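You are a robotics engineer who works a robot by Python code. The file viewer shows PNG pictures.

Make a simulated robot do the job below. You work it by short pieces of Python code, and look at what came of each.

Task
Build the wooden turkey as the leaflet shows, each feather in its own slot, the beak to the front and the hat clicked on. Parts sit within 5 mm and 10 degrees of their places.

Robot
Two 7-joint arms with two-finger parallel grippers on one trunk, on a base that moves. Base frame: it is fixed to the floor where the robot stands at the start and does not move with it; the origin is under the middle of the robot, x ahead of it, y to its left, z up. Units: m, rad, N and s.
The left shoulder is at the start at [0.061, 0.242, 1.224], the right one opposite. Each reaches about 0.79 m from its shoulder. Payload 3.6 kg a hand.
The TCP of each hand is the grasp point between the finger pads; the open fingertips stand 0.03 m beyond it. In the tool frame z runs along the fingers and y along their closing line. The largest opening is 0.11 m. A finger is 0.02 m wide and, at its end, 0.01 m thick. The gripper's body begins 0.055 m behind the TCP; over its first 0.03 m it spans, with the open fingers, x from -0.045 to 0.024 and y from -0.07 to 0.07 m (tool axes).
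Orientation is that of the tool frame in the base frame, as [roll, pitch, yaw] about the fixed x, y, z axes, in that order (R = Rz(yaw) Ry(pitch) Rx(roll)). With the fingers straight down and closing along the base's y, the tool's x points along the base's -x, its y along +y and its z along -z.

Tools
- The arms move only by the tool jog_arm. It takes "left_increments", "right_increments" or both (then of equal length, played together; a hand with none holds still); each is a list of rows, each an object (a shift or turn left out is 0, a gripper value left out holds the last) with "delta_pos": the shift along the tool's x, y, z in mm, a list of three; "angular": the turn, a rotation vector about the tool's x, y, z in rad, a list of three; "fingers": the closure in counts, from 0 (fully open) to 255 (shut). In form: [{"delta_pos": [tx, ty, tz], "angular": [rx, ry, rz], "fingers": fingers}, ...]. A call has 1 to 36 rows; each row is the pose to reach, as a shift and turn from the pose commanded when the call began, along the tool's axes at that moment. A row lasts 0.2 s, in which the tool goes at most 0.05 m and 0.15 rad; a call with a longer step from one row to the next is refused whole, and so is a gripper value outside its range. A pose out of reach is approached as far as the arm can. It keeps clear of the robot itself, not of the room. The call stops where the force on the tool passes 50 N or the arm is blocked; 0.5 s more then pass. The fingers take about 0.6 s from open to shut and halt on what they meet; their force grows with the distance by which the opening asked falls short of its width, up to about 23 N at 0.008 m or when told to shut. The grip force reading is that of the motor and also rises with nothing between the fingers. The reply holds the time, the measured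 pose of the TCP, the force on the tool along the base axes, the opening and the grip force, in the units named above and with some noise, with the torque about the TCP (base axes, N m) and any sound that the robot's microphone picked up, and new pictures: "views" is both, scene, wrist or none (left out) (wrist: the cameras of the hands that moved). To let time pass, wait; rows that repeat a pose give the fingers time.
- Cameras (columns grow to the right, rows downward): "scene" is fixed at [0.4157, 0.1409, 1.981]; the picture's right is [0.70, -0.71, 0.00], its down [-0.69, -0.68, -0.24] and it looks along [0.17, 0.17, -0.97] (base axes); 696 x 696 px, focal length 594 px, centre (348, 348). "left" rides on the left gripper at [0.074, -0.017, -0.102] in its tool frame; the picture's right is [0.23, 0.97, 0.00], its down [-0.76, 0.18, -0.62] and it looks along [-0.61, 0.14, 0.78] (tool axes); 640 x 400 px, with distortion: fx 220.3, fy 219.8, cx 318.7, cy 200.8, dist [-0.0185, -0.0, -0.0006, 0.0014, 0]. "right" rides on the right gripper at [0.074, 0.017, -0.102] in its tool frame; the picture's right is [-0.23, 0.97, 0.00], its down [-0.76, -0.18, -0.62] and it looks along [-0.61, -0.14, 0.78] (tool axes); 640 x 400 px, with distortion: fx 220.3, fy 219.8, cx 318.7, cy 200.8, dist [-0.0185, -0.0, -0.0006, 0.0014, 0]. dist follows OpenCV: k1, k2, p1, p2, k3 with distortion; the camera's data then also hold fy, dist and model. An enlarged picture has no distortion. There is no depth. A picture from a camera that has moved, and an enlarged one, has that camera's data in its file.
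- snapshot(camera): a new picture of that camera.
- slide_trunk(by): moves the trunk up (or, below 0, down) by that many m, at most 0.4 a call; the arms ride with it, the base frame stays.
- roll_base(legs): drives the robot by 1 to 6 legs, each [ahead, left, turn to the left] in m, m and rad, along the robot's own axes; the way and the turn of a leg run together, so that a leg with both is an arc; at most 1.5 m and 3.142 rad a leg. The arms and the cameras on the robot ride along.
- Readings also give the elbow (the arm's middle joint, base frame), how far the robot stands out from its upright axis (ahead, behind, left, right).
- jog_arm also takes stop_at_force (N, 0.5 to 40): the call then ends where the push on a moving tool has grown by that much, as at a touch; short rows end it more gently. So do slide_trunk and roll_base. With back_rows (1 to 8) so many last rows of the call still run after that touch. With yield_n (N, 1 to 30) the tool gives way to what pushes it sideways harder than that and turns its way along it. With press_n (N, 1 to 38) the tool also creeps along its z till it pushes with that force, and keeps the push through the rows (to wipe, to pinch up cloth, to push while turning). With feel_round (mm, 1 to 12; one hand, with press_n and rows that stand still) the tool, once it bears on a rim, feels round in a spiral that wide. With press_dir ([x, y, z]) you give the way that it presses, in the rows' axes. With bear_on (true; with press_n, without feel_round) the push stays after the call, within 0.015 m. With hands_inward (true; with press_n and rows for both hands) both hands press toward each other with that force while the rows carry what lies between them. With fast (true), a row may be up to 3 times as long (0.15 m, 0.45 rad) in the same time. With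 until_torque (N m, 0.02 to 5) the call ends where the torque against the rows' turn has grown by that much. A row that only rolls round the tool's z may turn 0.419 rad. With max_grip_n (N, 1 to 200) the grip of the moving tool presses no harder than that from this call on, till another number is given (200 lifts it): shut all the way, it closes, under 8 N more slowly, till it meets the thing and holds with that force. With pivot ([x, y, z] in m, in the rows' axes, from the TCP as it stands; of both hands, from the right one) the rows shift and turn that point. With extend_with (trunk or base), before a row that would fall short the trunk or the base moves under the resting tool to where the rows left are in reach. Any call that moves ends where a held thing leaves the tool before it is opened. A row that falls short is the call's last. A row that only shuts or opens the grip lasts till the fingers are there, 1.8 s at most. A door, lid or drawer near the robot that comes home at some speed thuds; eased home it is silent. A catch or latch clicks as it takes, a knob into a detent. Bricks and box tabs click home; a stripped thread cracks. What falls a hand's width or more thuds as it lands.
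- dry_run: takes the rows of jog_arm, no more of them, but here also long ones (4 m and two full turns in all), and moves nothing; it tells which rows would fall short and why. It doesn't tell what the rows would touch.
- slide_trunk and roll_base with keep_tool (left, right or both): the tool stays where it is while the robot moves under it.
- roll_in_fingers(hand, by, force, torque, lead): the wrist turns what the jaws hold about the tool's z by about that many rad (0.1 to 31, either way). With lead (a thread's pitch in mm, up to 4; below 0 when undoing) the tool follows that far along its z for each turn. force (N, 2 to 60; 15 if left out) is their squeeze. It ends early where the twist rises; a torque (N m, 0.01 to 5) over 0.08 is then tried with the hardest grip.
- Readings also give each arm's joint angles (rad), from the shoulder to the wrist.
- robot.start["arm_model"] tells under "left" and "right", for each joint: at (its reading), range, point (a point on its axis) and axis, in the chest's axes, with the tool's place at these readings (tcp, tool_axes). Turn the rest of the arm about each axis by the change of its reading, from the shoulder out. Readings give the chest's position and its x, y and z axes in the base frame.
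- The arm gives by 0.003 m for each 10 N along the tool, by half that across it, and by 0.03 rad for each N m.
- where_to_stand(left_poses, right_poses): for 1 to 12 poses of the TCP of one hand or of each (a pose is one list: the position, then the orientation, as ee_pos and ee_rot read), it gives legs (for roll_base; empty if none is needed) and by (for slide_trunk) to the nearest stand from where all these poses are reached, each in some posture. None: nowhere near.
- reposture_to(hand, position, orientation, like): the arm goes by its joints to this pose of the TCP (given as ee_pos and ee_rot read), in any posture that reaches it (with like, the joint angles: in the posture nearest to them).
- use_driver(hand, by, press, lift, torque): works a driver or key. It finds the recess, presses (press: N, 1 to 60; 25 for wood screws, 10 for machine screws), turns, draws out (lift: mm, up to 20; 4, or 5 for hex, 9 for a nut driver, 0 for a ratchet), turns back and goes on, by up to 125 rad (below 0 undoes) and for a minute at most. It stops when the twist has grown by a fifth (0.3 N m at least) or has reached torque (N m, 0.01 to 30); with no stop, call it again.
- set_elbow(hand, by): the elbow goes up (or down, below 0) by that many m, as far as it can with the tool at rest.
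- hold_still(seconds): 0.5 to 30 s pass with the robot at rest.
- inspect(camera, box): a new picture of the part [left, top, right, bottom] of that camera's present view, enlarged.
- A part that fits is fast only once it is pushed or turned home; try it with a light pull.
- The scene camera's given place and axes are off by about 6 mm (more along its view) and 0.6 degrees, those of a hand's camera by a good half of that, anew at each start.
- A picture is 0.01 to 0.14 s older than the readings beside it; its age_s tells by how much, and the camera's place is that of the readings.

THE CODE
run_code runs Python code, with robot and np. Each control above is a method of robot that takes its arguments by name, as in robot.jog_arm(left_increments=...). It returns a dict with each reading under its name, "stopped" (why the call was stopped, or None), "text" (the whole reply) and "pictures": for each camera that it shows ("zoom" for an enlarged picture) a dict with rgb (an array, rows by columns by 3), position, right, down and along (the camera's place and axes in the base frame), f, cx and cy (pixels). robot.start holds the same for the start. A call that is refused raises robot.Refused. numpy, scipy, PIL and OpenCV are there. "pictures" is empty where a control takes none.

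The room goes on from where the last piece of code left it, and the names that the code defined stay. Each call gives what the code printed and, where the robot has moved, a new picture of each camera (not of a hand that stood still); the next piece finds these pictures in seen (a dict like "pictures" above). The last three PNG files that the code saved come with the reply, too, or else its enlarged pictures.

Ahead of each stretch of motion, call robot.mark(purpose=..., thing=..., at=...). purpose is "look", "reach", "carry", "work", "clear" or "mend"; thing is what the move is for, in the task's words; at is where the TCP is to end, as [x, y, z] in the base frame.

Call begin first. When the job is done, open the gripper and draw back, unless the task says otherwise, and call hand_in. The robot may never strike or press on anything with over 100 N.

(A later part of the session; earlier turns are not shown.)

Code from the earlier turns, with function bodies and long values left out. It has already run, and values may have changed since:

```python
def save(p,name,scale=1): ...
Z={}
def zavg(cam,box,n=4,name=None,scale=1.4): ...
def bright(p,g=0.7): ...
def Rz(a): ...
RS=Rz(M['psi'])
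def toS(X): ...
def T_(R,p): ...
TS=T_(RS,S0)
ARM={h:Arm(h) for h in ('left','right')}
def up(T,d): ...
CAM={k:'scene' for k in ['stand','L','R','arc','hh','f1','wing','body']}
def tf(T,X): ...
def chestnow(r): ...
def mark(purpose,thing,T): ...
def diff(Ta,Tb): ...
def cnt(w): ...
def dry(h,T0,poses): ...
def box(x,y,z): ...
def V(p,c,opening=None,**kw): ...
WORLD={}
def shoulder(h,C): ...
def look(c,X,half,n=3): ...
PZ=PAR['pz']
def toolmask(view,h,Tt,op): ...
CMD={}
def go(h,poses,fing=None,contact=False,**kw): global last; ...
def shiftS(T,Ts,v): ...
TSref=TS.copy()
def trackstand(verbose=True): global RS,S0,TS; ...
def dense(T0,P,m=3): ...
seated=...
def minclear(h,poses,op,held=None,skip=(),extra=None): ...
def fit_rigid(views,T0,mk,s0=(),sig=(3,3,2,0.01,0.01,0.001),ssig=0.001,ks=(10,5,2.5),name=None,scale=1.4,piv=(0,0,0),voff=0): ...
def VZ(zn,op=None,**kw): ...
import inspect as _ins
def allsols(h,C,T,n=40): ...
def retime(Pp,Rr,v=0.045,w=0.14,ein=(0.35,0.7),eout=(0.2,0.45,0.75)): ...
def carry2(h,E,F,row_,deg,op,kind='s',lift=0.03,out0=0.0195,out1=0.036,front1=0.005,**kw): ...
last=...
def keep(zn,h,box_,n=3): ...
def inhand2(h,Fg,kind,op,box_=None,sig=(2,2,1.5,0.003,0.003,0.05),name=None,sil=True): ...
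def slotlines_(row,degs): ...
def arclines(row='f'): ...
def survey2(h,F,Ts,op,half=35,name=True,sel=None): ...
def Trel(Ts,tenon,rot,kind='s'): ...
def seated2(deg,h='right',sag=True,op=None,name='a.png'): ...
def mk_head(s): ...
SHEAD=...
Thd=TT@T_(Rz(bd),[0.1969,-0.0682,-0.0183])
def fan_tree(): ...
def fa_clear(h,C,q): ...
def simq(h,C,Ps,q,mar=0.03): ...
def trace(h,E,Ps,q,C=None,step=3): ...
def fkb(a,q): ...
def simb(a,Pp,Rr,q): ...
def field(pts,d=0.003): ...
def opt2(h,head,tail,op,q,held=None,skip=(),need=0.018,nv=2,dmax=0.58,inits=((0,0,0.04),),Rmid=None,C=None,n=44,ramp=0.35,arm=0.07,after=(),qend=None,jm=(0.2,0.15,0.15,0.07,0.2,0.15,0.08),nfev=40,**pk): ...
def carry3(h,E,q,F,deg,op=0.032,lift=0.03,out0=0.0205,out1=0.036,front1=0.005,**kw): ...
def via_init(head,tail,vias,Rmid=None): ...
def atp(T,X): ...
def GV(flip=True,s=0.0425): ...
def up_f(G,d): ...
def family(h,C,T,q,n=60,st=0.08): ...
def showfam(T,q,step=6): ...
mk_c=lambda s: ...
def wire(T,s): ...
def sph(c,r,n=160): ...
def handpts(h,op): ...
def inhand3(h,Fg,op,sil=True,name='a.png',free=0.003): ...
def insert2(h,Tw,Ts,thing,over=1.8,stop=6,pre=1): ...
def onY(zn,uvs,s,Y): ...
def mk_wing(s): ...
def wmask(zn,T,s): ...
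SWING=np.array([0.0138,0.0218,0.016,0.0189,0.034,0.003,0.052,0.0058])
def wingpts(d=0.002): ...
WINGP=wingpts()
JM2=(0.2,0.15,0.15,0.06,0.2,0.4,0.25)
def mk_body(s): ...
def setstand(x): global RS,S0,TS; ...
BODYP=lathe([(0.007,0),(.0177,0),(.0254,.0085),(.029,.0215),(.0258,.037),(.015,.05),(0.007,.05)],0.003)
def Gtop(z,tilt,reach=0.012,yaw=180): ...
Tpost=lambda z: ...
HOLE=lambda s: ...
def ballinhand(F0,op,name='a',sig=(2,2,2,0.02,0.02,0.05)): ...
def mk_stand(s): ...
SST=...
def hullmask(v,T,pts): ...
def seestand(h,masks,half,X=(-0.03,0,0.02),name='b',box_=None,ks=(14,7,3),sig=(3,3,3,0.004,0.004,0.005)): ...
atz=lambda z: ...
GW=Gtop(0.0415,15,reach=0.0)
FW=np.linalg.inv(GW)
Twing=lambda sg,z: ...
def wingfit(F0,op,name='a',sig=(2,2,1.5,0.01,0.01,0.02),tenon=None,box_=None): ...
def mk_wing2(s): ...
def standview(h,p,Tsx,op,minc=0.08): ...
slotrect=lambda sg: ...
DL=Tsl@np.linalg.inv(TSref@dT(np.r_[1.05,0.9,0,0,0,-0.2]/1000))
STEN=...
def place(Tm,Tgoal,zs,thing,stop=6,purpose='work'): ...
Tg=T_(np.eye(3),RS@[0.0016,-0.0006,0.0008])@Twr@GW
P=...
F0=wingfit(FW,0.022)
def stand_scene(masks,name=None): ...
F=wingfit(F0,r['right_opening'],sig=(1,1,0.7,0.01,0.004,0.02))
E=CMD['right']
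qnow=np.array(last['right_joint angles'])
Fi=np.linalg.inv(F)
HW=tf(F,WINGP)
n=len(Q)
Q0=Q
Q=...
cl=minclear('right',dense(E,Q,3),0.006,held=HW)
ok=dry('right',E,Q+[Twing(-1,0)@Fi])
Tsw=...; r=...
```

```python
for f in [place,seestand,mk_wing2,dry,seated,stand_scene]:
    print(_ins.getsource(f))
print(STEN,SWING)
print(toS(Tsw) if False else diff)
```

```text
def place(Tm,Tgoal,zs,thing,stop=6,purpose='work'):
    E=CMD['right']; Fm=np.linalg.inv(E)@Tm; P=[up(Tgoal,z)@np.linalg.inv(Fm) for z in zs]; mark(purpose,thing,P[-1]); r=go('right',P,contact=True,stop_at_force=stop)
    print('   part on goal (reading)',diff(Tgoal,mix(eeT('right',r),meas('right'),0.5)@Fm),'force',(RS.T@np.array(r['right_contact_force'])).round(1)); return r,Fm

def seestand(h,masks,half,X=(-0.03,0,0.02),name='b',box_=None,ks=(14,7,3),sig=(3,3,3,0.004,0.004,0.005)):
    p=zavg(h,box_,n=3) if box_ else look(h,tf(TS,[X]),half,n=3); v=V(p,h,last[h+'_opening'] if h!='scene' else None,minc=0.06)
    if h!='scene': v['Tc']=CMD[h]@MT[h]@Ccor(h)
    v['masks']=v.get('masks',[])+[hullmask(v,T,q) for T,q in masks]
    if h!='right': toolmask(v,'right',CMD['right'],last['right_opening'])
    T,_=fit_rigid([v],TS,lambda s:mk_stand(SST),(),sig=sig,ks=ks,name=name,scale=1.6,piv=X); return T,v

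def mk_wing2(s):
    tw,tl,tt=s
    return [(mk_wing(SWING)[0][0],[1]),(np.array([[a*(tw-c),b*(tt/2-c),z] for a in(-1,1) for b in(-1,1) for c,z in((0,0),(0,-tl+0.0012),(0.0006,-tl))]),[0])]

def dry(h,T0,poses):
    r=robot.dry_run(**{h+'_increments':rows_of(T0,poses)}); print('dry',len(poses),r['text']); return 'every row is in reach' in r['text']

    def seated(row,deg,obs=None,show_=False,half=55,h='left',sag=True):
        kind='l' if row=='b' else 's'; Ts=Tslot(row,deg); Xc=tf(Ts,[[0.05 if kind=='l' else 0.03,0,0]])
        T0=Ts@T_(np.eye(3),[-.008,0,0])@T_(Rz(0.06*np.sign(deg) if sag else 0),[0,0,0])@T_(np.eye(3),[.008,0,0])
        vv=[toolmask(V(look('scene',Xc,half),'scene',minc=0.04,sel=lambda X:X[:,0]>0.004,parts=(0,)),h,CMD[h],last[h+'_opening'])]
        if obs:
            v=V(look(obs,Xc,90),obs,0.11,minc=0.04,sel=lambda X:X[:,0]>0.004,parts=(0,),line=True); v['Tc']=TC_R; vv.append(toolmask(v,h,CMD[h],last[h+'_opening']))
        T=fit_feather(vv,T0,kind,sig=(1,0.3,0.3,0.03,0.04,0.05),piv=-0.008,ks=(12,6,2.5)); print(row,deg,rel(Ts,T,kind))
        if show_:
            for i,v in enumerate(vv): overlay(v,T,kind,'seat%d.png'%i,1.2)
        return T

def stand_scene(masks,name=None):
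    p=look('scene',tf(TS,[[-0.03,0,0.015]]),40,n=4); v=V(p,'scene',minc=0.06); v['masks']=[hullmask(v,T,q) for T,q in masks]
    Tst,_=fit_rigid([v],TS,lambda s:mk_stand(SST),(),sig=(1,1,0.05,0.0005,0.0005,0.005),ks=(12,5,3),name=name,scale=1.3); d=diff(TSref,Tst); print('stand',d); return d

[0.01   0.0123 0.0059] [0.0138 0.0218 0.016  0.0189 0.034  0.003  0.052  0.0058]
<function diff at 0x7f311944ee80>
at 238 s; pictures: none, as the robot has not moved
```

```python
Dw=TS@np.linalg.inv(Tsw); Twr=Dw@CMD['right']@F
print('wrist-only',diff(Twing(-1,0),Twr))
Tsl=DL@TS
vr=standview('right',zavg('right',[255,90,362,157],n=3),Tsw,0.005)
vl=standview('left',look('left',tf(Twr,[[0,0,0.02]]),54),Tsl,0.0243)
vl['masks']=vl.get('masks',[])+[hullmask(vl,np.eye(4),WORLD['inbody']),hullmask(vl,Tpost(0),box((-.006,.006),(-.006,.006),(0.04,0.066))),hullmask(vl,Twing(1,0),WINGP)]
toolmask(vl,'right',Dw@CMD['right'],0.005)
Twm,_=fit_rigid([vr,vl],Twr,lambda s:mk_wing2(STEN),(),sig=(2,2,2,0.015,0.015,0.015),ks=(14,7,3),name='w',scale=1.6,piv=(0,0,0.04))
print('joint',diff(Twing(-1,0),Twm))
```

```text
wrist-only [-0.   1.4 17.8  0.9  1.7 -1.3]
fit d [ 0.82 -0.2  -2.3   7.52 -0.5   4.03] sd [0.19 0.07 0.27 1.67 5.46 2.53] shape [] voff [] n [107, 37] mad [0.34, 0.73]
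joint [ 0.8  1.5 15.5  8.5  1.2  2.7]
at 238 s; pictures: w0.png, w1.png
```

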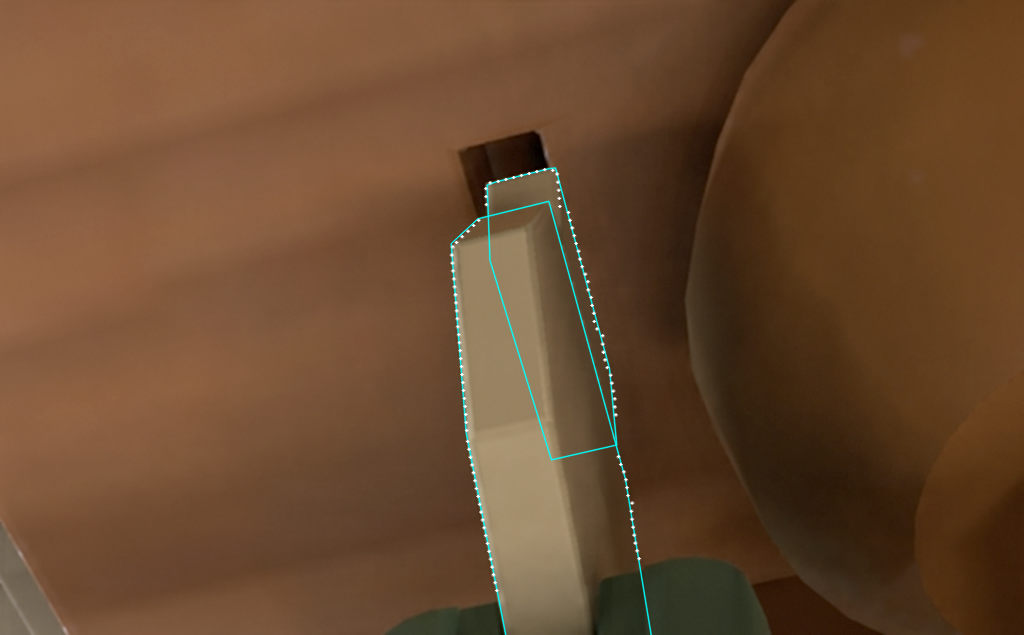

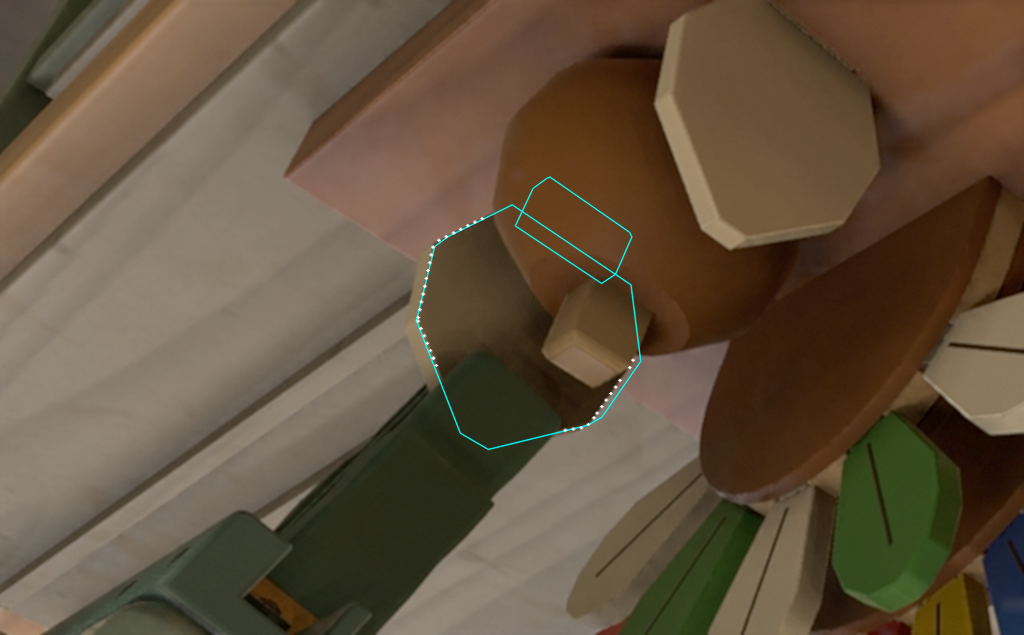

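```python
for d0 in ([-1.4,0.3,1.8],[-0.5,0,0.5]):
    T0_=T_(np.eye(3),RS@(np.array(d0)*1e-3))@Twr
    vl['minc']=0.04
    Twm,_=fit_rigid([vr,vl],T0_,lambda s:mk_wing2(STEN),(),sig=(2,2,2,0.015,0.015,0.015),ks=(6,4,3),name='w',scale=1.6,piv=(0,0,0.04))
    print('joint',diff(Twing(-1,0),Twm))
```

```text
fit d [ 0.56 -0.05 -0.9   4.4   2.6   0.43] sd [0.14 0.06 0.2  1.53 4.42 2.4 ] shape [] voff [] n [109, 35] mad [0.23, 0.29]
joint [-1.   1.8 18.7  5.3  4.3 -0.9]
fit d [-0.32  0.26  0.43  4.38  3.56  0.6 ] sd [0.14 0.06 0.2  1.53 4.27 2.41] shape [] voff [] n [109, 35] mad [0.2, 0.3]
joint [-1.   1.8 18.7  5.3  5.3 -0.7]
at 238 s; pictures: w0.png, w1.png
```

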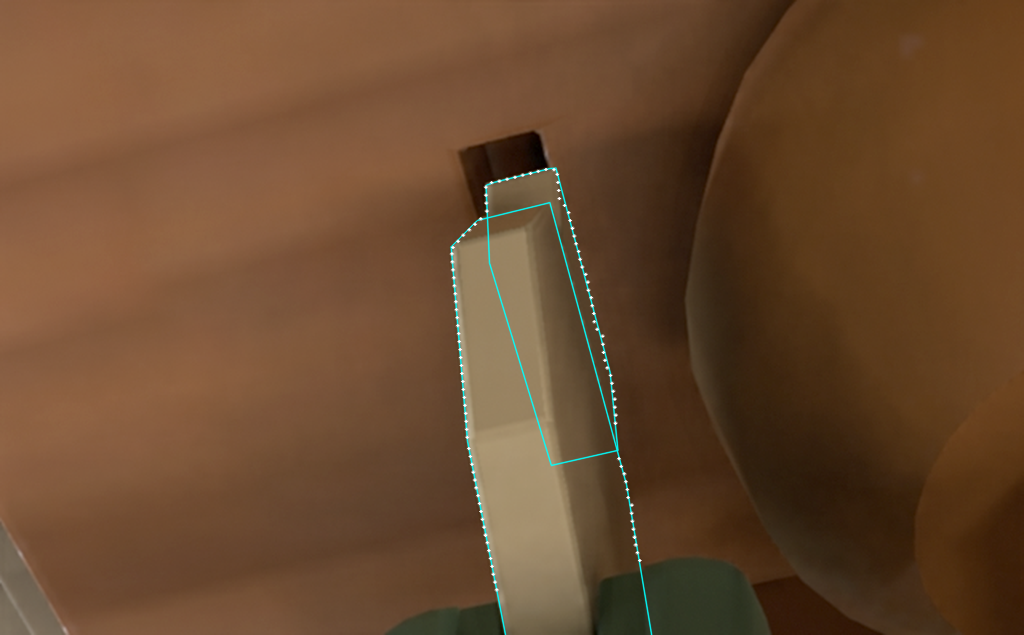

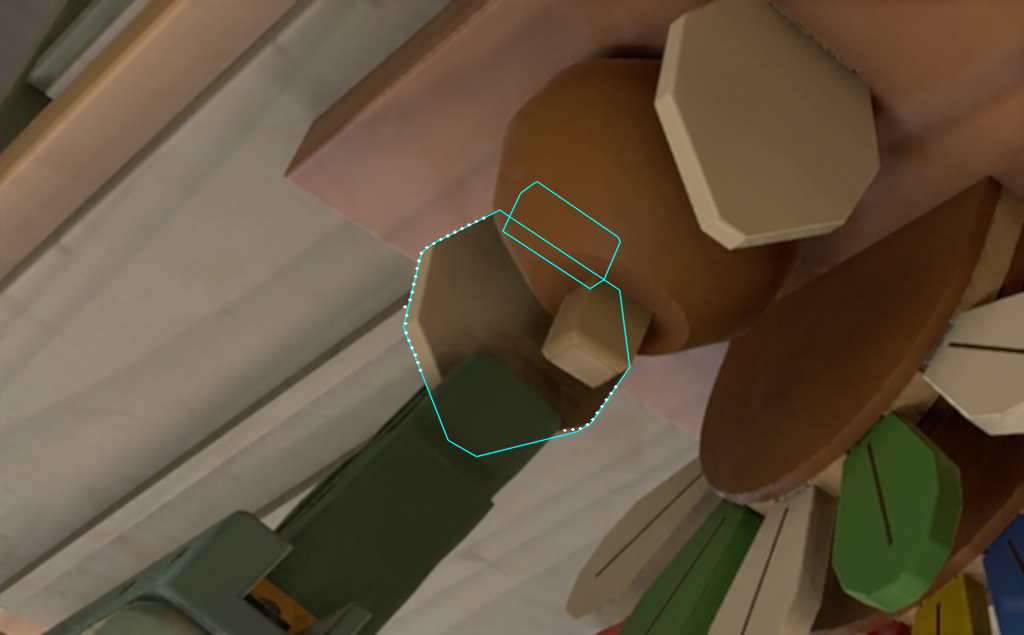

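```python
r,Fm=place(Twm,Twing(-1,0),(0.0155,0.0132,0.0105,0.006,0.002,0,-0.0013),'wing')
p=zavg('right',[235,80,382,172],n=3,name='a.png',scale=1.5)
p=look('left',tf(Twing(-1,0),[[0,0,0.02]]),54); save(p,'b.png',1.5)
```

```text
t 239.8 stop stopped in row 7 (right hand): the force on the tool changed by as much as was asked; the commanded pose now lies on the row's line, as far along as the tool got pos [0.4983, 0.2212, 0.9791] F [-0.1, 0.2, 1.6] Tq [0.03, -0.03, -0.01] open 0.0053 grip 22.9 q [1.421, 0.642, -1.513, 2.155, 1.819, -2.122, 2.705]
    ["right joints allow a turn about the tool's z of: [0.349, -5.934]", "stopped in row 7 (right hand): the force on the tool changed by as much as was asked; the commanded pose now lies on the row's line, as far along as the tool got"]
   F tool [-0.4  0.2 -1.6]
   reading - estimate: ee [ 0.3 -0.5 -0.6 -0.3 -0.1 -0.1] cam [-0.3  0.5  0.6  0.3  0.1  0.1] fk [-0.1  0.6 -0.3 -0.8 -1.3  1. ]
   part on goal (reading) [-0.4  0.1  1.2  1.7 -3.7 -1.7] force [-0.   0.2  1.6]
at 240 s; pictures: scene, right, a.png, b.png
```

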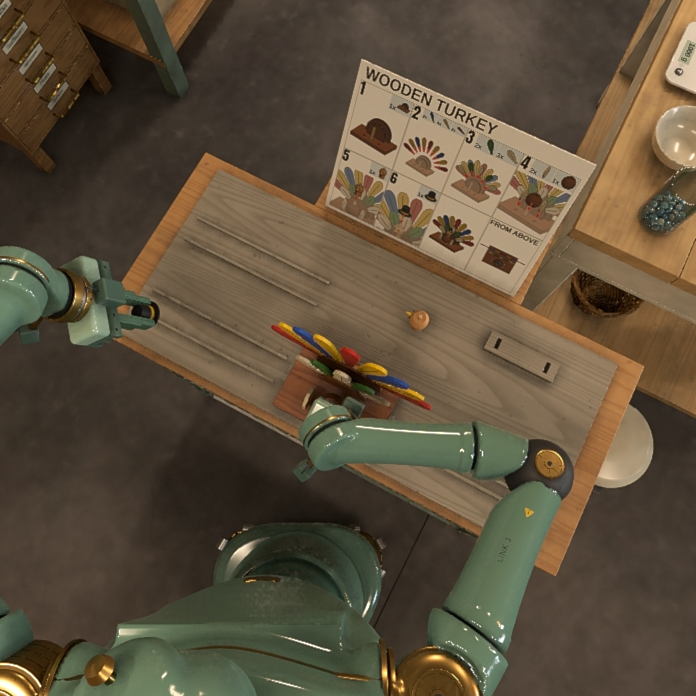

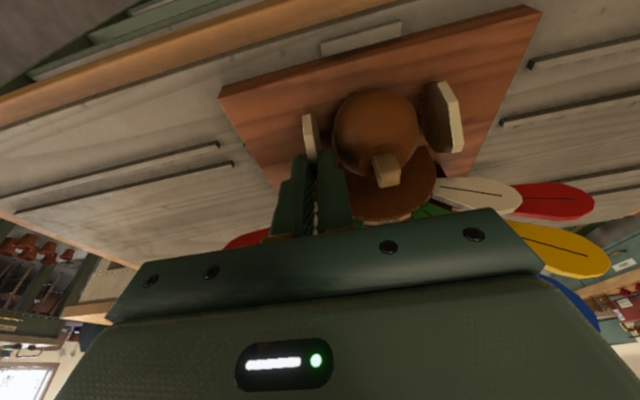

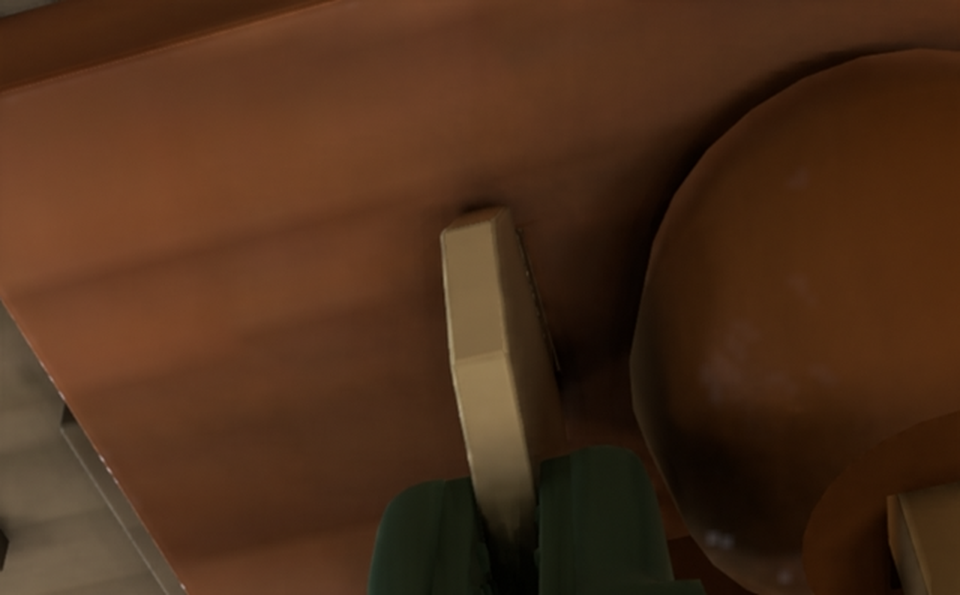

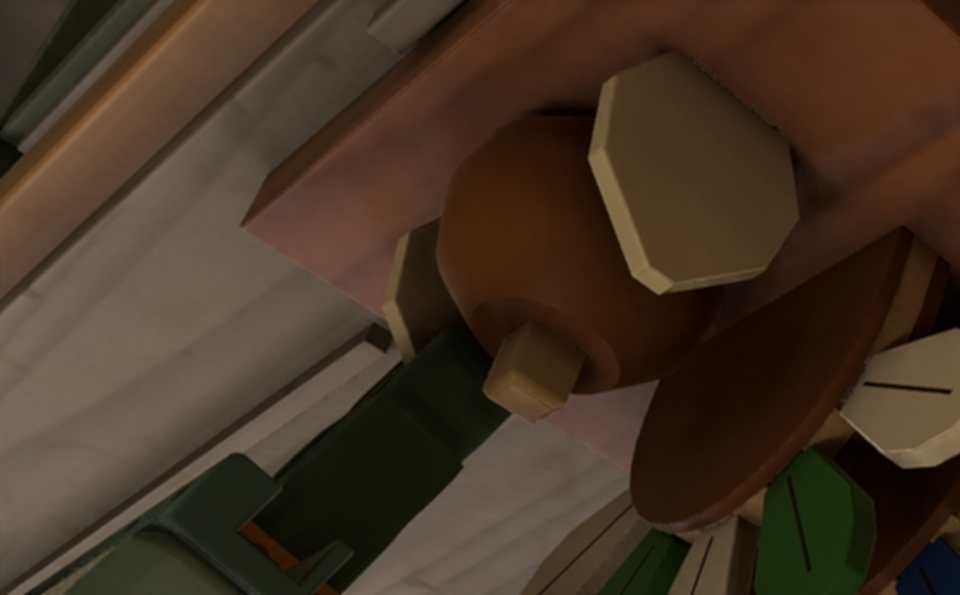

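```python
z=zavg('scene',[322,140,450,268],n=4,name='a.png',scale=1.5)
z=zavg('scene',[415,185,545,305],n=4,name='b.png',scale=1.5)
z=look('scene',tf(Thd,[[0,0,0.03]]),30,n=4); save(z,'c.png',1.2)
print(SHEAD,JM2,PZ)
```

```text
[0.0139 0.0139 0.0179 0.0179 0.0271 0.0179 0.036  0.012  0.046  0.0039 0.0563] (0.2, 0.15, 0.15, 0.06, 0.2, 0.4, 0.25) 0.02628919141895035
at 240 s; pictures: a.png, b.png, c.png
```

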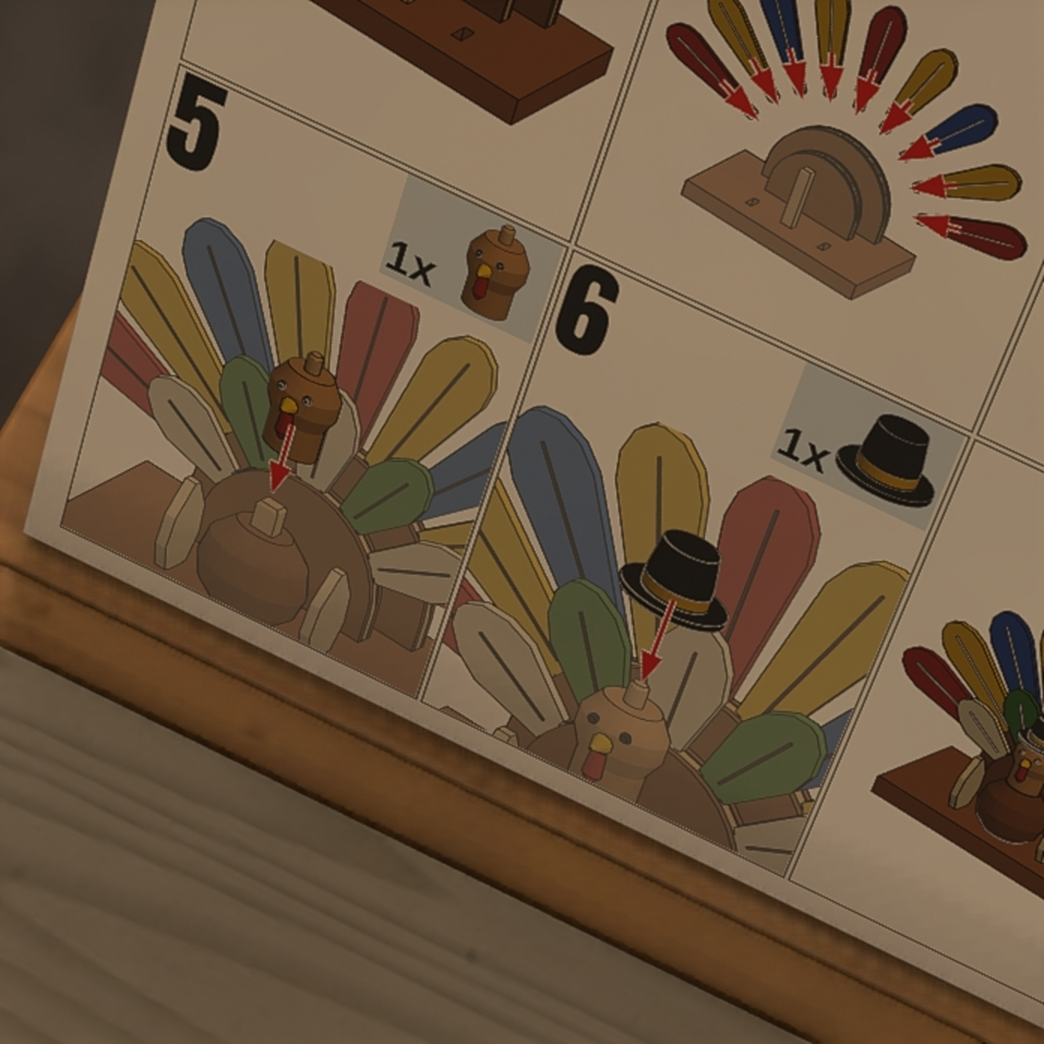

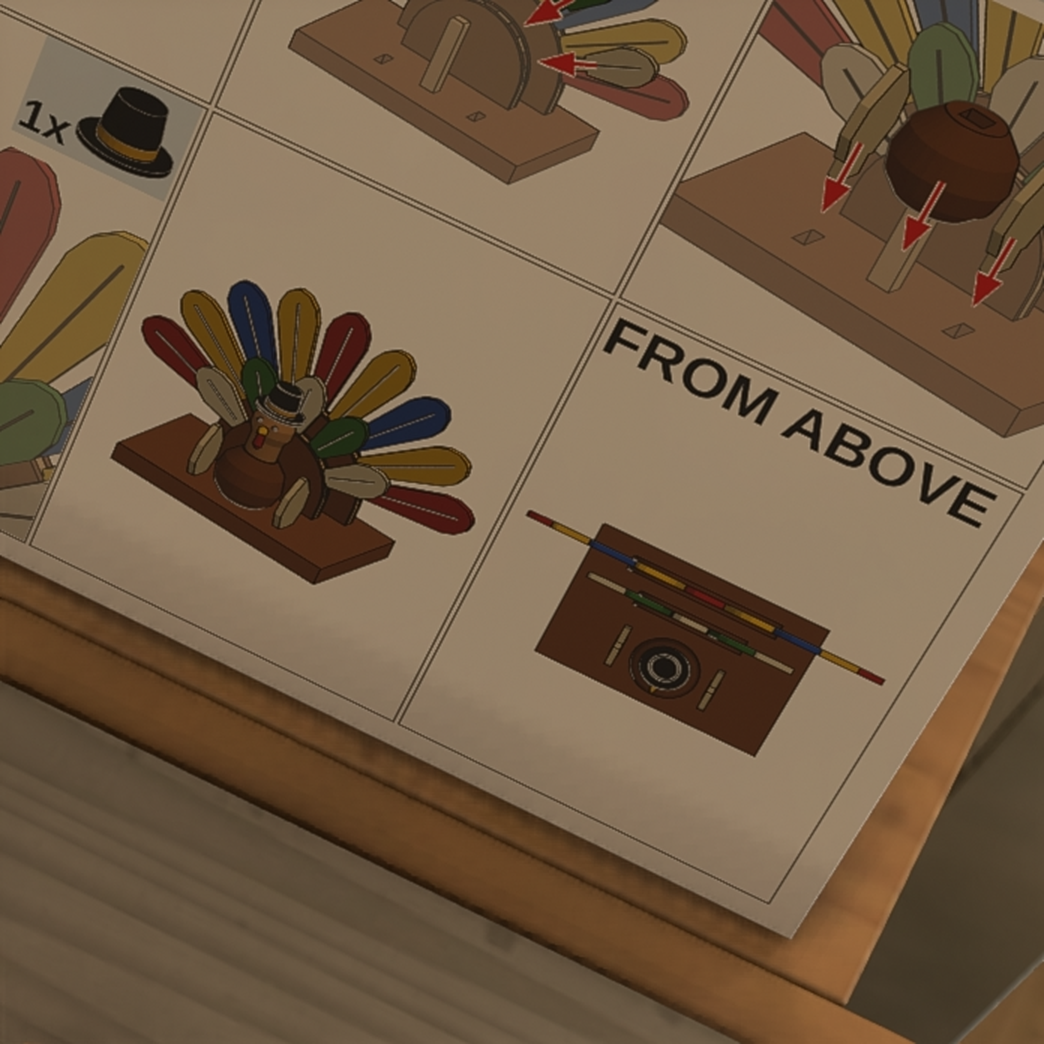

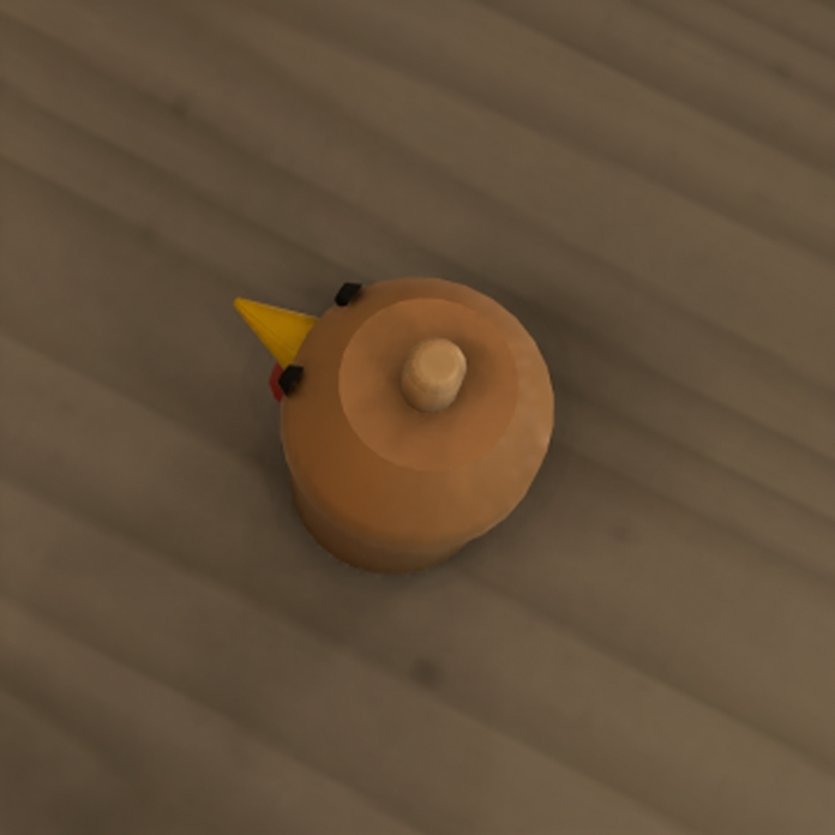

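```python
WORLD['inwr']=tf(Twing(-1,0),WINGP[WINGP[:,2]>=0])
print(list(WORLD)); print(ARM['right'].lo.round(2),ARM['right'].hi.round(2))
C=chestnow(last); q=np.array(last['right_joints']) if 'right_joints' in last else None; print([k for k in last if 'right' in k])
Thg=Tpost(0.05)@T_(Rz(np.pi),[0,0,0])
for yaw in (0,20,40,140,160,180,200,220,-40,-20):
    o=[]
    for tilt in (-25,-15,-8,0,8,15):
        G=Gtop(0.0315,tilt,yaw=yaw)
        cl=minclear('right',[up(Thg,z)@G for z in (0,0.02)],0.05,skip=('head','inbody','body')).min()
        dw=np.linalg.norm((Thd@G)[:3,3]-0.19*(Thd@G)[:3,2]-shoulder('right',C))
        o.append('%d: %.0f/%.3f'%(tilt,cl*1000,dw))
    print(yaw,' | '.join(o))
```

```text
['plate', 'arcb', 'arcf', 'post', 'rails', 'leaflet', 'head', 'holder', 'in72', 'in54', 'in36', 'in18', 'in-72', 'in-54', 'in-36', 'in-18', 'in0', 'inf-60', 'inf60', 'inf30', 'inf-30', 'inf0', 'inbody', 'inwl', 'inwr']
[-1.15 -0.4  -2.57  0.03 -2.86 -2.86 -3.  ] [2.97 2.57 2.57 2.51 2.86 2.86 3.  ]
['right_ee_pos', 'right_ee_rot', 'right_contact_force', 'right_torque', 'right_opening', 'right_grip_force', 'right_joint angles', 'right_elbow', "right joints allow a turn about the tool's z of", 'stopped in row 7 (right hand)']
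0 -25: 1/0.521 | -15: 1/0.532 | -8: 14/0.542 | 0: 18/0.555 | 8: 17/0.570 | 15: 16/0.585
20 -25: 1/0.550 | -15: 1/0.549 | -8: 6/0.551 | 0: 17/0.555 | 8: 16/0.561 | 15: 16/0.568
40 -25: 0/0.579 | -15: 1/0.567 | -8: 3/0.561 | 0: 13/0.555 | 8: 14/0.552 | 15: 14/0.551
140 -25: 13/0.639 | -15: 14/0.606 | -8: 14/0.582 | 0: 13/0.555 | 8: 8/0.529 | 15: 1/0.508
160 -25: 16/0.627 | -15: 16/0.598 | -8: 16/0.577 | 0: 17/0.555 | 8: 5/0.534 | 15: 1/0.517
180 -25: 15/0.607 | -15: 16/0.585 | -8: 17/0.570 | 0: 10/0.555 | 8: 4/0.542 | 15: 9/0.532
200 -25: 16/0.581 | -15: 16/0.568 | -8: 16/0.561 | 0: 7/0.555 | 8: 3/0.551 | 15: 8/0.549
220 -25: 13/0.552 | -15: 14/0.551 | -8: 14/0.552 | 0: 13/0.555 | 8: 5/0.561 | 15: 1/0.567
-40 -25: 0/0.480 | -15: 1/0.508 | -8: 3/0.529 | 0: 13/0.555 | 8: 14/0.582 | 15: 14/0.606
-20 -25: 0/0.497 | -15: 0/0.517 | -8: 6/0.534 | 0: 17/0.555 | 8: 16/0.577 | 15: 16/0.598
at 240 s; pictures: none, as the robot has not moved
```

```python
q=np.array(last['right_joint angles'])
for yaw,tilt in ((0,8),(40,8),(180,-10),(200,-12),(160,0)):
    G=Gtop(0.0315,tilt,yaw=yaw); print('yaw',yaw,'tilt',tilt)
    for nm,T in (('pick',Thd@G),('place',Thg@G)):
        S=[(q_,el) for q_,el in allsols('right',C,T,24) if q_[5]<0]
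        print(' ',nm,len(S))
        for q_,el in S[::max(1,len(S)//3)]: print('     ',q_.round(2),el.round(2),'fan %.3f'%fa_clear('right',C,q_))
```

```text
yaw 0 tilt 8
  pick 4
      [ 1.15 -0.2   0.53  0.85  0.14 -2.29  2.72] [-0.08 -0.12  0.18] fan 0.037
      [ 1.17 -0.22  0.61  0.86  0.03 -2.25  2.67] [-0.08 -0.11  0.19] fan 0.036
      [ 1.19 -0.24  0.67  0.85 -0.04 -2.22  2.63] [-0.08 -0.11  0.19] fan 0.037
      [ 1.23 -0.28  0.81  0.85 -0.23 -2.14  2.55] [-0.08 -0.1   0.2 ] fan 0.039
  place 6
      [ 1.17  0.45 -1.08  1.96  2.16 -2.64  2.85] [-0.02 -0.27  0.18] fan 0.117
      [ 1.52  0.54 -1.48  1.96  2.   -2.06  2.58] [ 0.01 -0.28  0.27] fan 0.143
      [ 1.61  0.54 -1.59  1.96  1.99 -1.94  2.54] [ 0.01 -0.28  0.29] fan 0.147
yaw 40 tilt 8
  pick 6
      [ 1.04  0.19 -0.34  1.02  1.19 -2.42  2.55] [-0.05 -0.21  0.15] fan 0.050
      [ 1.12 -0.3   0.65  1.02 -0.1  -2.15  1.84] [-0.1  -0.1   0.17] fan 0.028
      [ 1.34  0.48 -1.22  1.02  1.74 -1.98  2.62] [-0.   -0.27  0.23] fan 0.098
  place 9
      [ 1.14  0.5  -1.04  2.    2.03 -2.44  1.99] [-0.02 -0.29  0.18] fan 0.127
      [ 1.25  0.55 -1.17  2.    1.98 -2.26  1.91] [-0.01 -0.29  0.21] fan 0.134
      [ 1.7   0.6  -1.7   2.    1.92 -1.69  1.73] [ 0.01 -0.3   0.32] fan 0.145
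yaw 180 tilt -10
  pick 18
      [ 1.12 -0.03  0.1   0.81  0.68 -2.44 -0.13] [-0.06 -0.16  0.17] fan 0.033
      [ 1.38  0.38 -1.23  0.81  1.82 -2.07  0.12] [-0.   -0.24  0.24] fan 0.097
      [ 1.47  0.4  -1.49  0.81  1.97 -1.94  0.08] [ 0.   -0.24  0.26] fan 0.107
  place 7
      [ 1.23  0.47 -1.16  1.98  2.09 -2.53 -0.33] [-0.01 -0.27  0.2 ] fan 0.123
      [ 1.26  0.48 -1.2   1.98  2.06 -2.46 -0.37] [-0.01 -0.27  0.21] fan 0.126
      [ 1.41  0.52 -1.37  1.98  2.   -2.22 -0.47] [ 0.   -0.28  0.25] fan 0.140
      [ 1.71  0.53 -1.71  1.98  1.95 -1.83 -0.61] [ 0.01 -0.28  0.32] fan 0.152
yaw 200 tilt -12
  pick 14
      [ 1.07 -0.02  0.03  0.91  0.69 -2.45 -0.45] [-0.07 -0.16  0.16] fan 0.035
      [ 1.34  0.39 -1.19  0.9   1.73 -2.09 -0.16] [-0.01 -0.24  0.23] fan 0.090
      [ 1.42  0.42 -1.38  0.9   1.83 -1.99 -0.18] [-0.   -0.25  0.24] fan 0.098
      [ 1.67  0.39 -2.    0.91  2.17 -1.64 -0.31] [ 0.01 -0.24  0.3 ] fan 0.111
  place 6
      [ 1.04  0.42 -0.95  2.04  2.12 -2.78 -0.58] [-0.04 -0.27  0.15] fan 0.120
      [ 1.1   0.46 -1.02  2.04  2.04 -2.62 -0.67] [-0.03 -0.28  0.17] fan 0.123
      [ 1.2   0.5  -1.13  2.04  1.97 -2.44 -0.75] [-0.01 -0.28  0.19] fan 0.130
yaw 160 tilt 0
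  pick 15
      [ 1.03  0.01  0.11  1.    0.87 -2.46  0.22] [-0.06 -0.17  0.15] fan 0.042
      [ 1.29  0.49 -1.08  1.    1.77 -1.97  0.43] [-0.01 -0.28  0.22] fan 0.109
      [ 1.52  0.54 -1.61  1.    2.02 -1.67  0.35] [ 0.01 -0.28  0.27] fan 0.126
  place 7
      [ 1.16  0.45 -1.02  1.88  2.25 -2.6  -0.02] [-0.02 -0.27  0.18] fan 0.113
      [ 1.41  0.54 -1.34  1.88  2.12 -2.14 -0.27] [ 0.   -0.29  0.25] fan 0.127
      [ 1.71  0.55 -1.7   1.88  2.1  -1.75 -0.44] [ 0.01 -0.28  0.32] fan 0.131
      [ 2.25  0.29 -2.39  1.88  2.29 -1.02 -0.84] [-0.03 -0.23  0.46] fan 0.131
at 240 s; pictures: none, as the robot has not moved
```

```python
E=CMD['right']; P=[E]+[up(E,z) for z in (.002,.012,.026,.034)]
mark('clear','wing',P[-1]); r=go('right',P,{0:cnt(0.011)})
p=look('left',tf(Twing(-1,0),[[0,0,0.02]]),54); save(p,'b.png',1.5)
p=zavg('right',[235,80,422,197],n=3,name='a.png',scale=1.5)
```

```text
t 241.2 stop None pos [0.4983, 0.2228, 1.0122] F [-1.1, 0.5, 0.7] Tq [-0.01, 0.0, 0.0] open 0.011 grip 0.0 q [1.525, 0.646, -1.51, 2.176, 1.943, -2.145, 2.735]
    ["right joints allow a turn about the tool's z of: [0.349, -6.109]"]
   F tool [ 0.7  0.8 -0.9]
   reading - estimate: ee [ 0.5  0.3 -0.1  0.4 -0.5 -0.8] cam [-0.8  0.1  0.4 -0.9  0.5  1.1] fk [ 1.  -0.5 -0.5 -0.2  0.9 -0.5]
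at 241 s; pictures: scene, right, b.png, a.png
```

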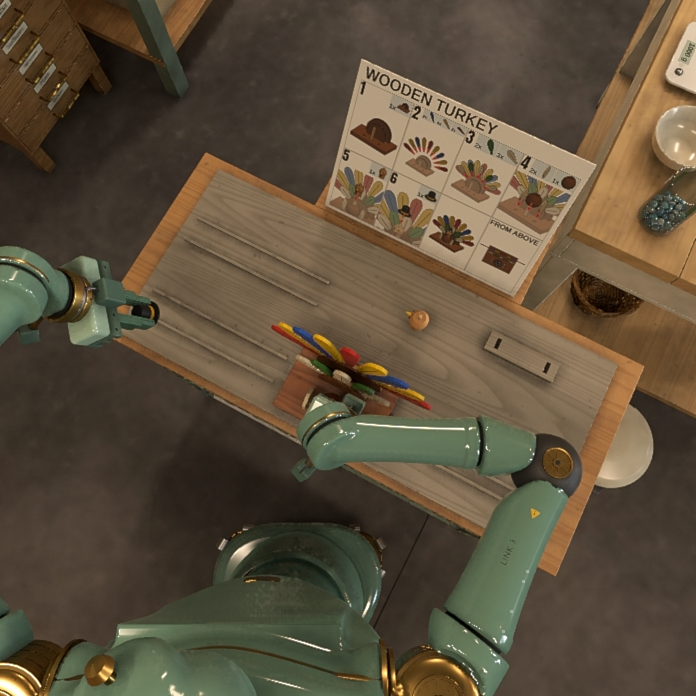

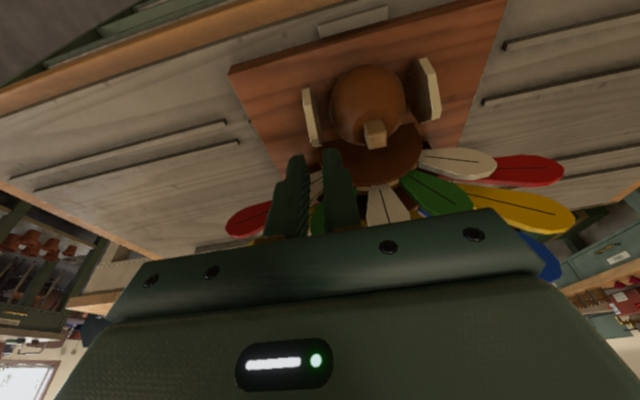

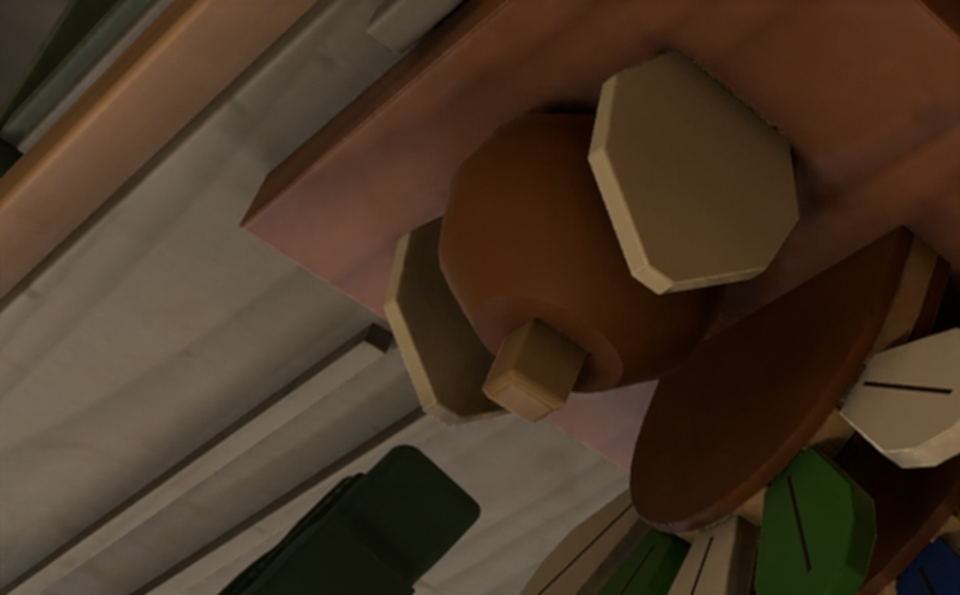

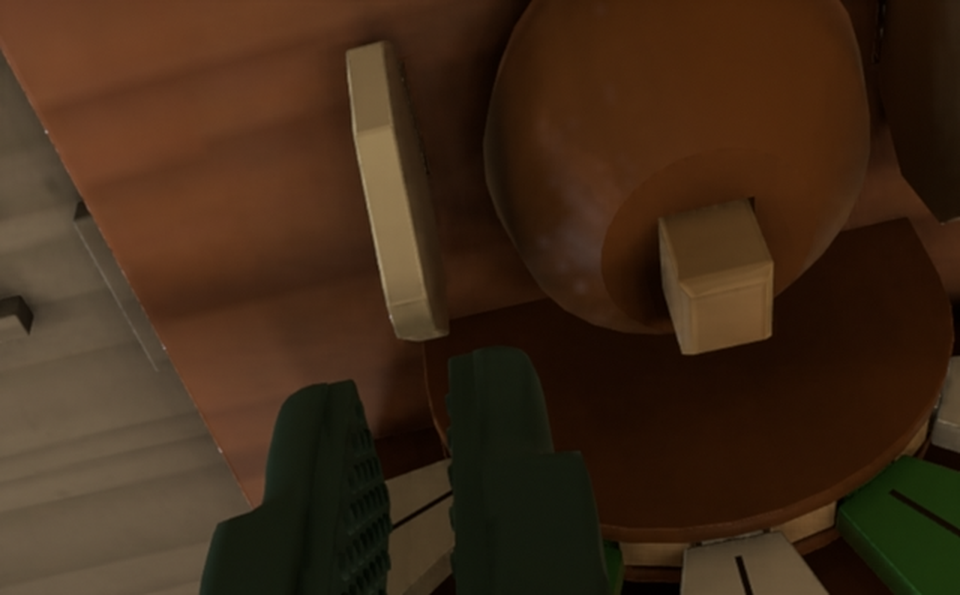

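```python
q=np.array(last['right_joint angles']); C=chestnow(last); E=CMD['right']
GH=Gtop(0.0315,-10,yaw=180); Tg=shiftS(Thd@GH,[0.0015,0,0.0007]) if False else T_(np.eye(3),RS@np.array([0.0015,0,0.0007]))@Thd@GH
Q=opt2('right',[E,up(E,0.02)],[up(Tg,0.055),up(Tg,0.03),up(Tg,0.012)],0.062,q,skip=(),need=0.024,nv=3,n=80,dmax=0.575,arm=0.085,jm=JM2,after=[Tg],
       inits=([(-0.05,0,0.13),(-0.02,0,0.2),(0.03,0,0.15)],[(-0.06,-0.06,0.08),(-0.02,-0.12,0.14),(0.04,-0.06,0.1)]))
qe=trace('right',E,Q,q,step=2)
print((minclear('right',dense(E,Q,3),0.062)*1000).round(0)); dry('right',E,Q+[Tg])
```

```text
opt 29.2 rows 14.0 L 0.420 turn 1.53 wrist 0.327..0.576 short 0.0032 arm 0.086 margins [1.34 0.73 1.06 0.32 0.53 0.43 0.27] qend [ 1.29  0.33 -0.95  0.8   1.65 -2.21  0.13]
opt 29.2 rows 14.0 L 0.421 turn 1.53 wrist 0.323..0.576 short 0.0032 arm 0.086 margins [1.38 0.73 1.06 0.31 0.53 0.42 0.27] qend [ 1.29  0.33 -0.95  0.8   1.65 -2.21  0.13]
rows 15 err 0.0000 margin [1.34 0.74 1.07 0.32 0.54 0.44 0.3 ] arm axis to fan 0.092 max step 0.24
   [-0.034 -0.045  0.116] [ 1.56  0.66 -1.49  2.18  1.99 -2.15  2.7 ] elbow [ 0.01 -0.32  0.28] fan 0.176
   [-0.006 -0.079  0.17 ] [ 1.61  0.82 -1.35  2.18  2.16 -2.19  2.35] elbow [ 0.   -0.37  0.31] fan 0.210
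   [ 0.036 -0.112  0.212] [ 1.62  0.93 -1.21  2.07  2.32 -2.26  1.9 ] elbow [-0.01 -0.4   0.31] fan 0.242
   [ 0.102 -0.11   0.19 ] [ 1.49  0.85 -1.1   1.77  2.25 -2.32  1.43] elbow [-0.   -0.38  0.28] fan 0.217
   [ 0.148 -0.087  0.14 ] [ 1.38  0.67 -1.04  1.45  2.11 -2.37  1.03] elbow [ 0.   -0.33  0.25] fan 0.172
   [ 0.178 -0.073  0.105] [ 1.35  0.5  -0.98  1.15  1.98 -2.42  0.65] elbow [ 0.   -0.28  0.24] fan 0.140
   [ 0.198 -0.066  0.068] [ 1.34  0.35 -0.94  0.86  1.77 -2.36  0.25] elbow [-0.01 -0.23  0.23] fan 0.110
   [ 0.198 -0.066  0.04 ] [ 1.3   0.33 -0.94  0.82  1.68 -2.26  0.17] elbow [-0.01 -0.23  0.22] fan 0.092
[11. 16. 20. 29. 29. 28. 28. 30. 27. 23. 26. 28. 24. 22. 23. 20. 20. 21. 20. 20. 23. 27. 30. 30. 30. 30. 30. 30. 30. 30. 30. 30. 30. 30. 30. 30. 29. 27. 22. 18. 15. 12. 12. 12. 12.]
dry 16 every row is in reach
at 241 s; pictures: scene
```

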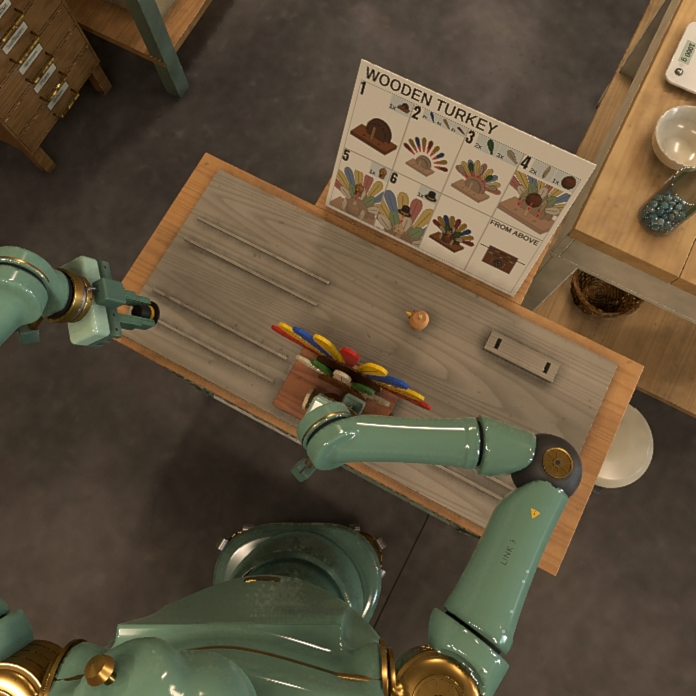

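```python
Q=opt2('right',[E,up(E,0.02)],[up(Tg,0.055),up(Tg,0.03),up(Tg,0.012)],0.062,q,skip=(),need=0.03,nv=3,n=80,dmax=0.575,arm=0.088,jm=JM2,after=[Tg],ramp=0.3,
       inits=([(-0.05,0,0.13),(-0.02,0,0.2),(0.03,0,0.15)],))
qe=trace('right',E,Q,q,step=0); mc=(minclear('right',dense(E,Q,3),0.062)*1000).round(0); print(mc)
if dry('right',E,Q+[Tg]) and mc[6:-10].min()>=23:
    mark('reach','head',Q[-1]); r=go('right',Q,{2:cnt(0.062)})
    print('pred',qe.round(2))
    keep('hd_r','right',[225,70,405,182]); save(Z['hd_r'],'a.png',1.5)
```

```text
opt 28.4 rows 14.2 L 0.431 turn 1.55 wrist 0.323..0.576 short 0.0027 arm 0.086 margins [1.37 0.73 1.06 0.31 0.52 0.43 0.27] qend [ 1.29  0.33 -0.96  0.8   1.65 -2.21  0.13]
rows 15 err 0.0000 margin [1.37 0.74 1.07 0.31 0.52 0.43 0.3 ] arm axis to fan 0.092 max step 0.25
[11. 16. 21. 29. 30. 30. 30. 30. 30. 30. 29. 30. 30. 30. 30. 27. 26. 28. 25. 25. 28. 26. 29. 30. 30. 30. 30. 30. 30. 30. 30. 30. 30. 30. 30. 30. 30. 27. 22. 18. 15. 12. 12. 12. 12.]
dry 16 every row is in reach
t 244.6 stop None pos [0.7302, 0.2693, 0.9505] F [-1.1, -0.6, -0.1] Tq [0.03, -0.01, -0.03] open 0.062 grip 0.0 q [1.312, 0.337, -0.967, 0.817, 1.702, -2.257, 0.173]
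    ["right joints allow a turn about the tool's z of: [2.793, -3.142]"]
   F tool [0.4 1.2 0.2]
   reading - estimate: ee [ 0.5 -0.5 -0.6 -1.7  2.5 -0.1] cam [-1.1 -0.2  1.8 -1.6  2.6 -1.2] fk [ 0.3  1.6 -1.3 -1.9  3.7 -0.5]
pred [ 1.3   0.34 -0.95  0.82  1.68 -2.25  0.17]
at 245 s; pictures: scene, right, a.png
```

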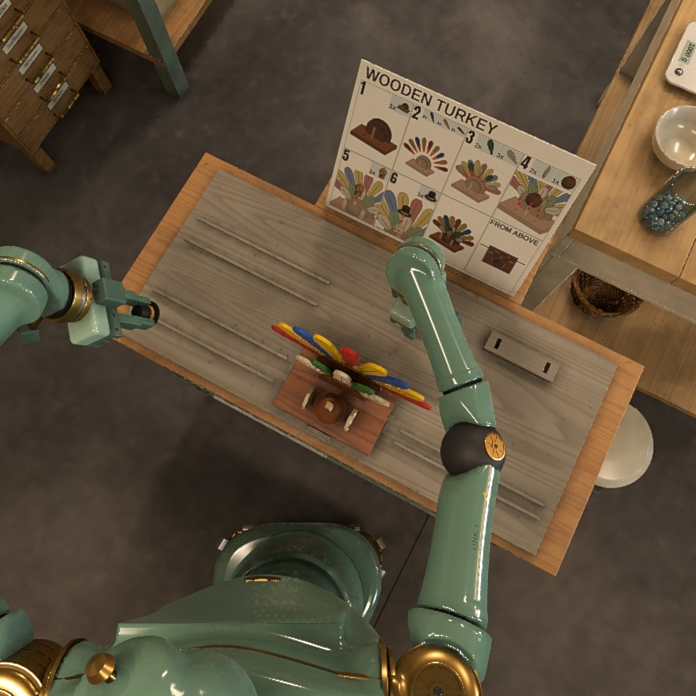

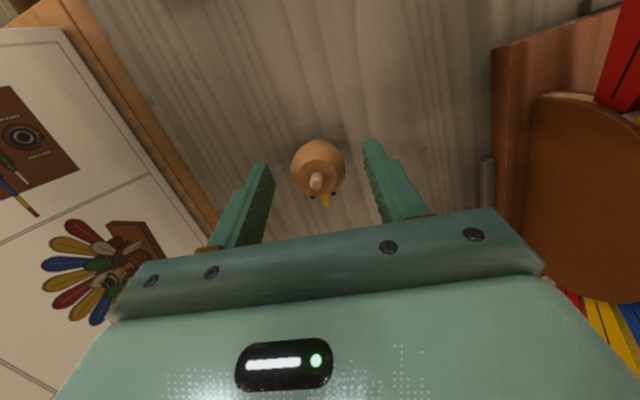

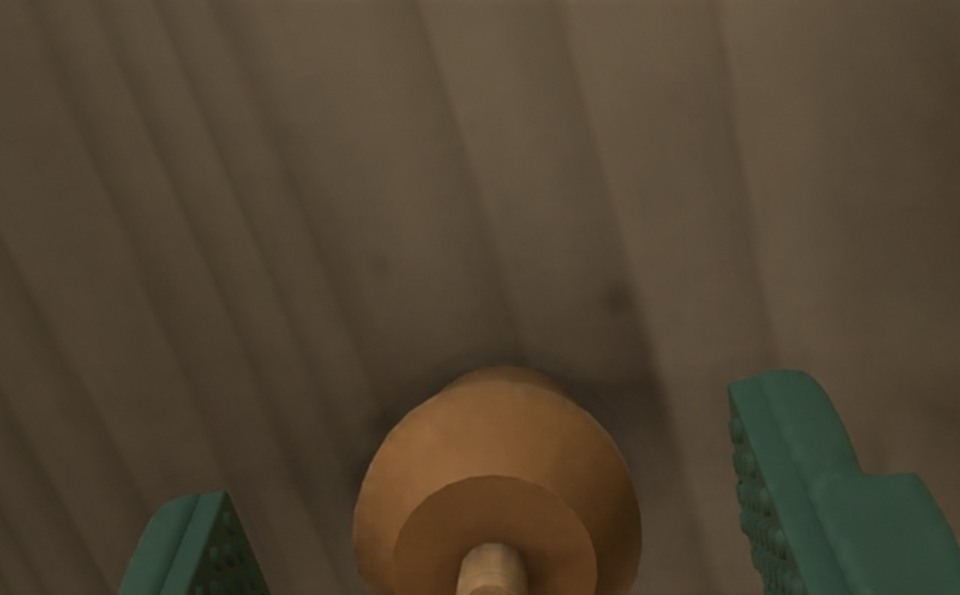

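```python
keep('hd_r','right',[245,125,389,215],n=4)
v=VZ('hd_r',0.062,minc=0.06)
T0_=T_(np.eye(3),RS@np.array([0.0015,0,0.0007]))@Thd
Th,_=fit_rigid([v],T0_,lambda s:mk_head(SHEAD),(),sig=(3,3,1,0.002,0.002,0.0001),ks=(16,7,3),name='h',scale=1.6)
print('in tool vs wanted',diff(np.linalg.inv(GH),np.linalg.inv(Tg)@Th))
save(Z['hd_r'],'a.png',1.6)
d=stand_scene([(np.eye(4),WORLD['inbody']),(np.eye(4),WORLD['inwl']),(np.eye(4),WORLD['inwr'])],name='s')
```

```text
fit d [ 1.31  0.41 -0.94 -1.42  0.02 -0.  ] sd [0.07 0.08 0.17 2.   1.41 0.1 ] shape [] voff [] n [193] mad [0.33]
in tool vs wanted [ 1.3  0.4 -0.9 -1.4  0.  -0. ]
fit d [0. 0. 0. 0. 0. 0.] sd [1.   0.21 0.05 0.5  0.5  4.81] shape [] voff [] n [20] mad [2.16]
stand [ 1.  -0.1  0.   0.   0.   2. ]
at 245 s; pictures: h0.png, a.png, s0.png
```

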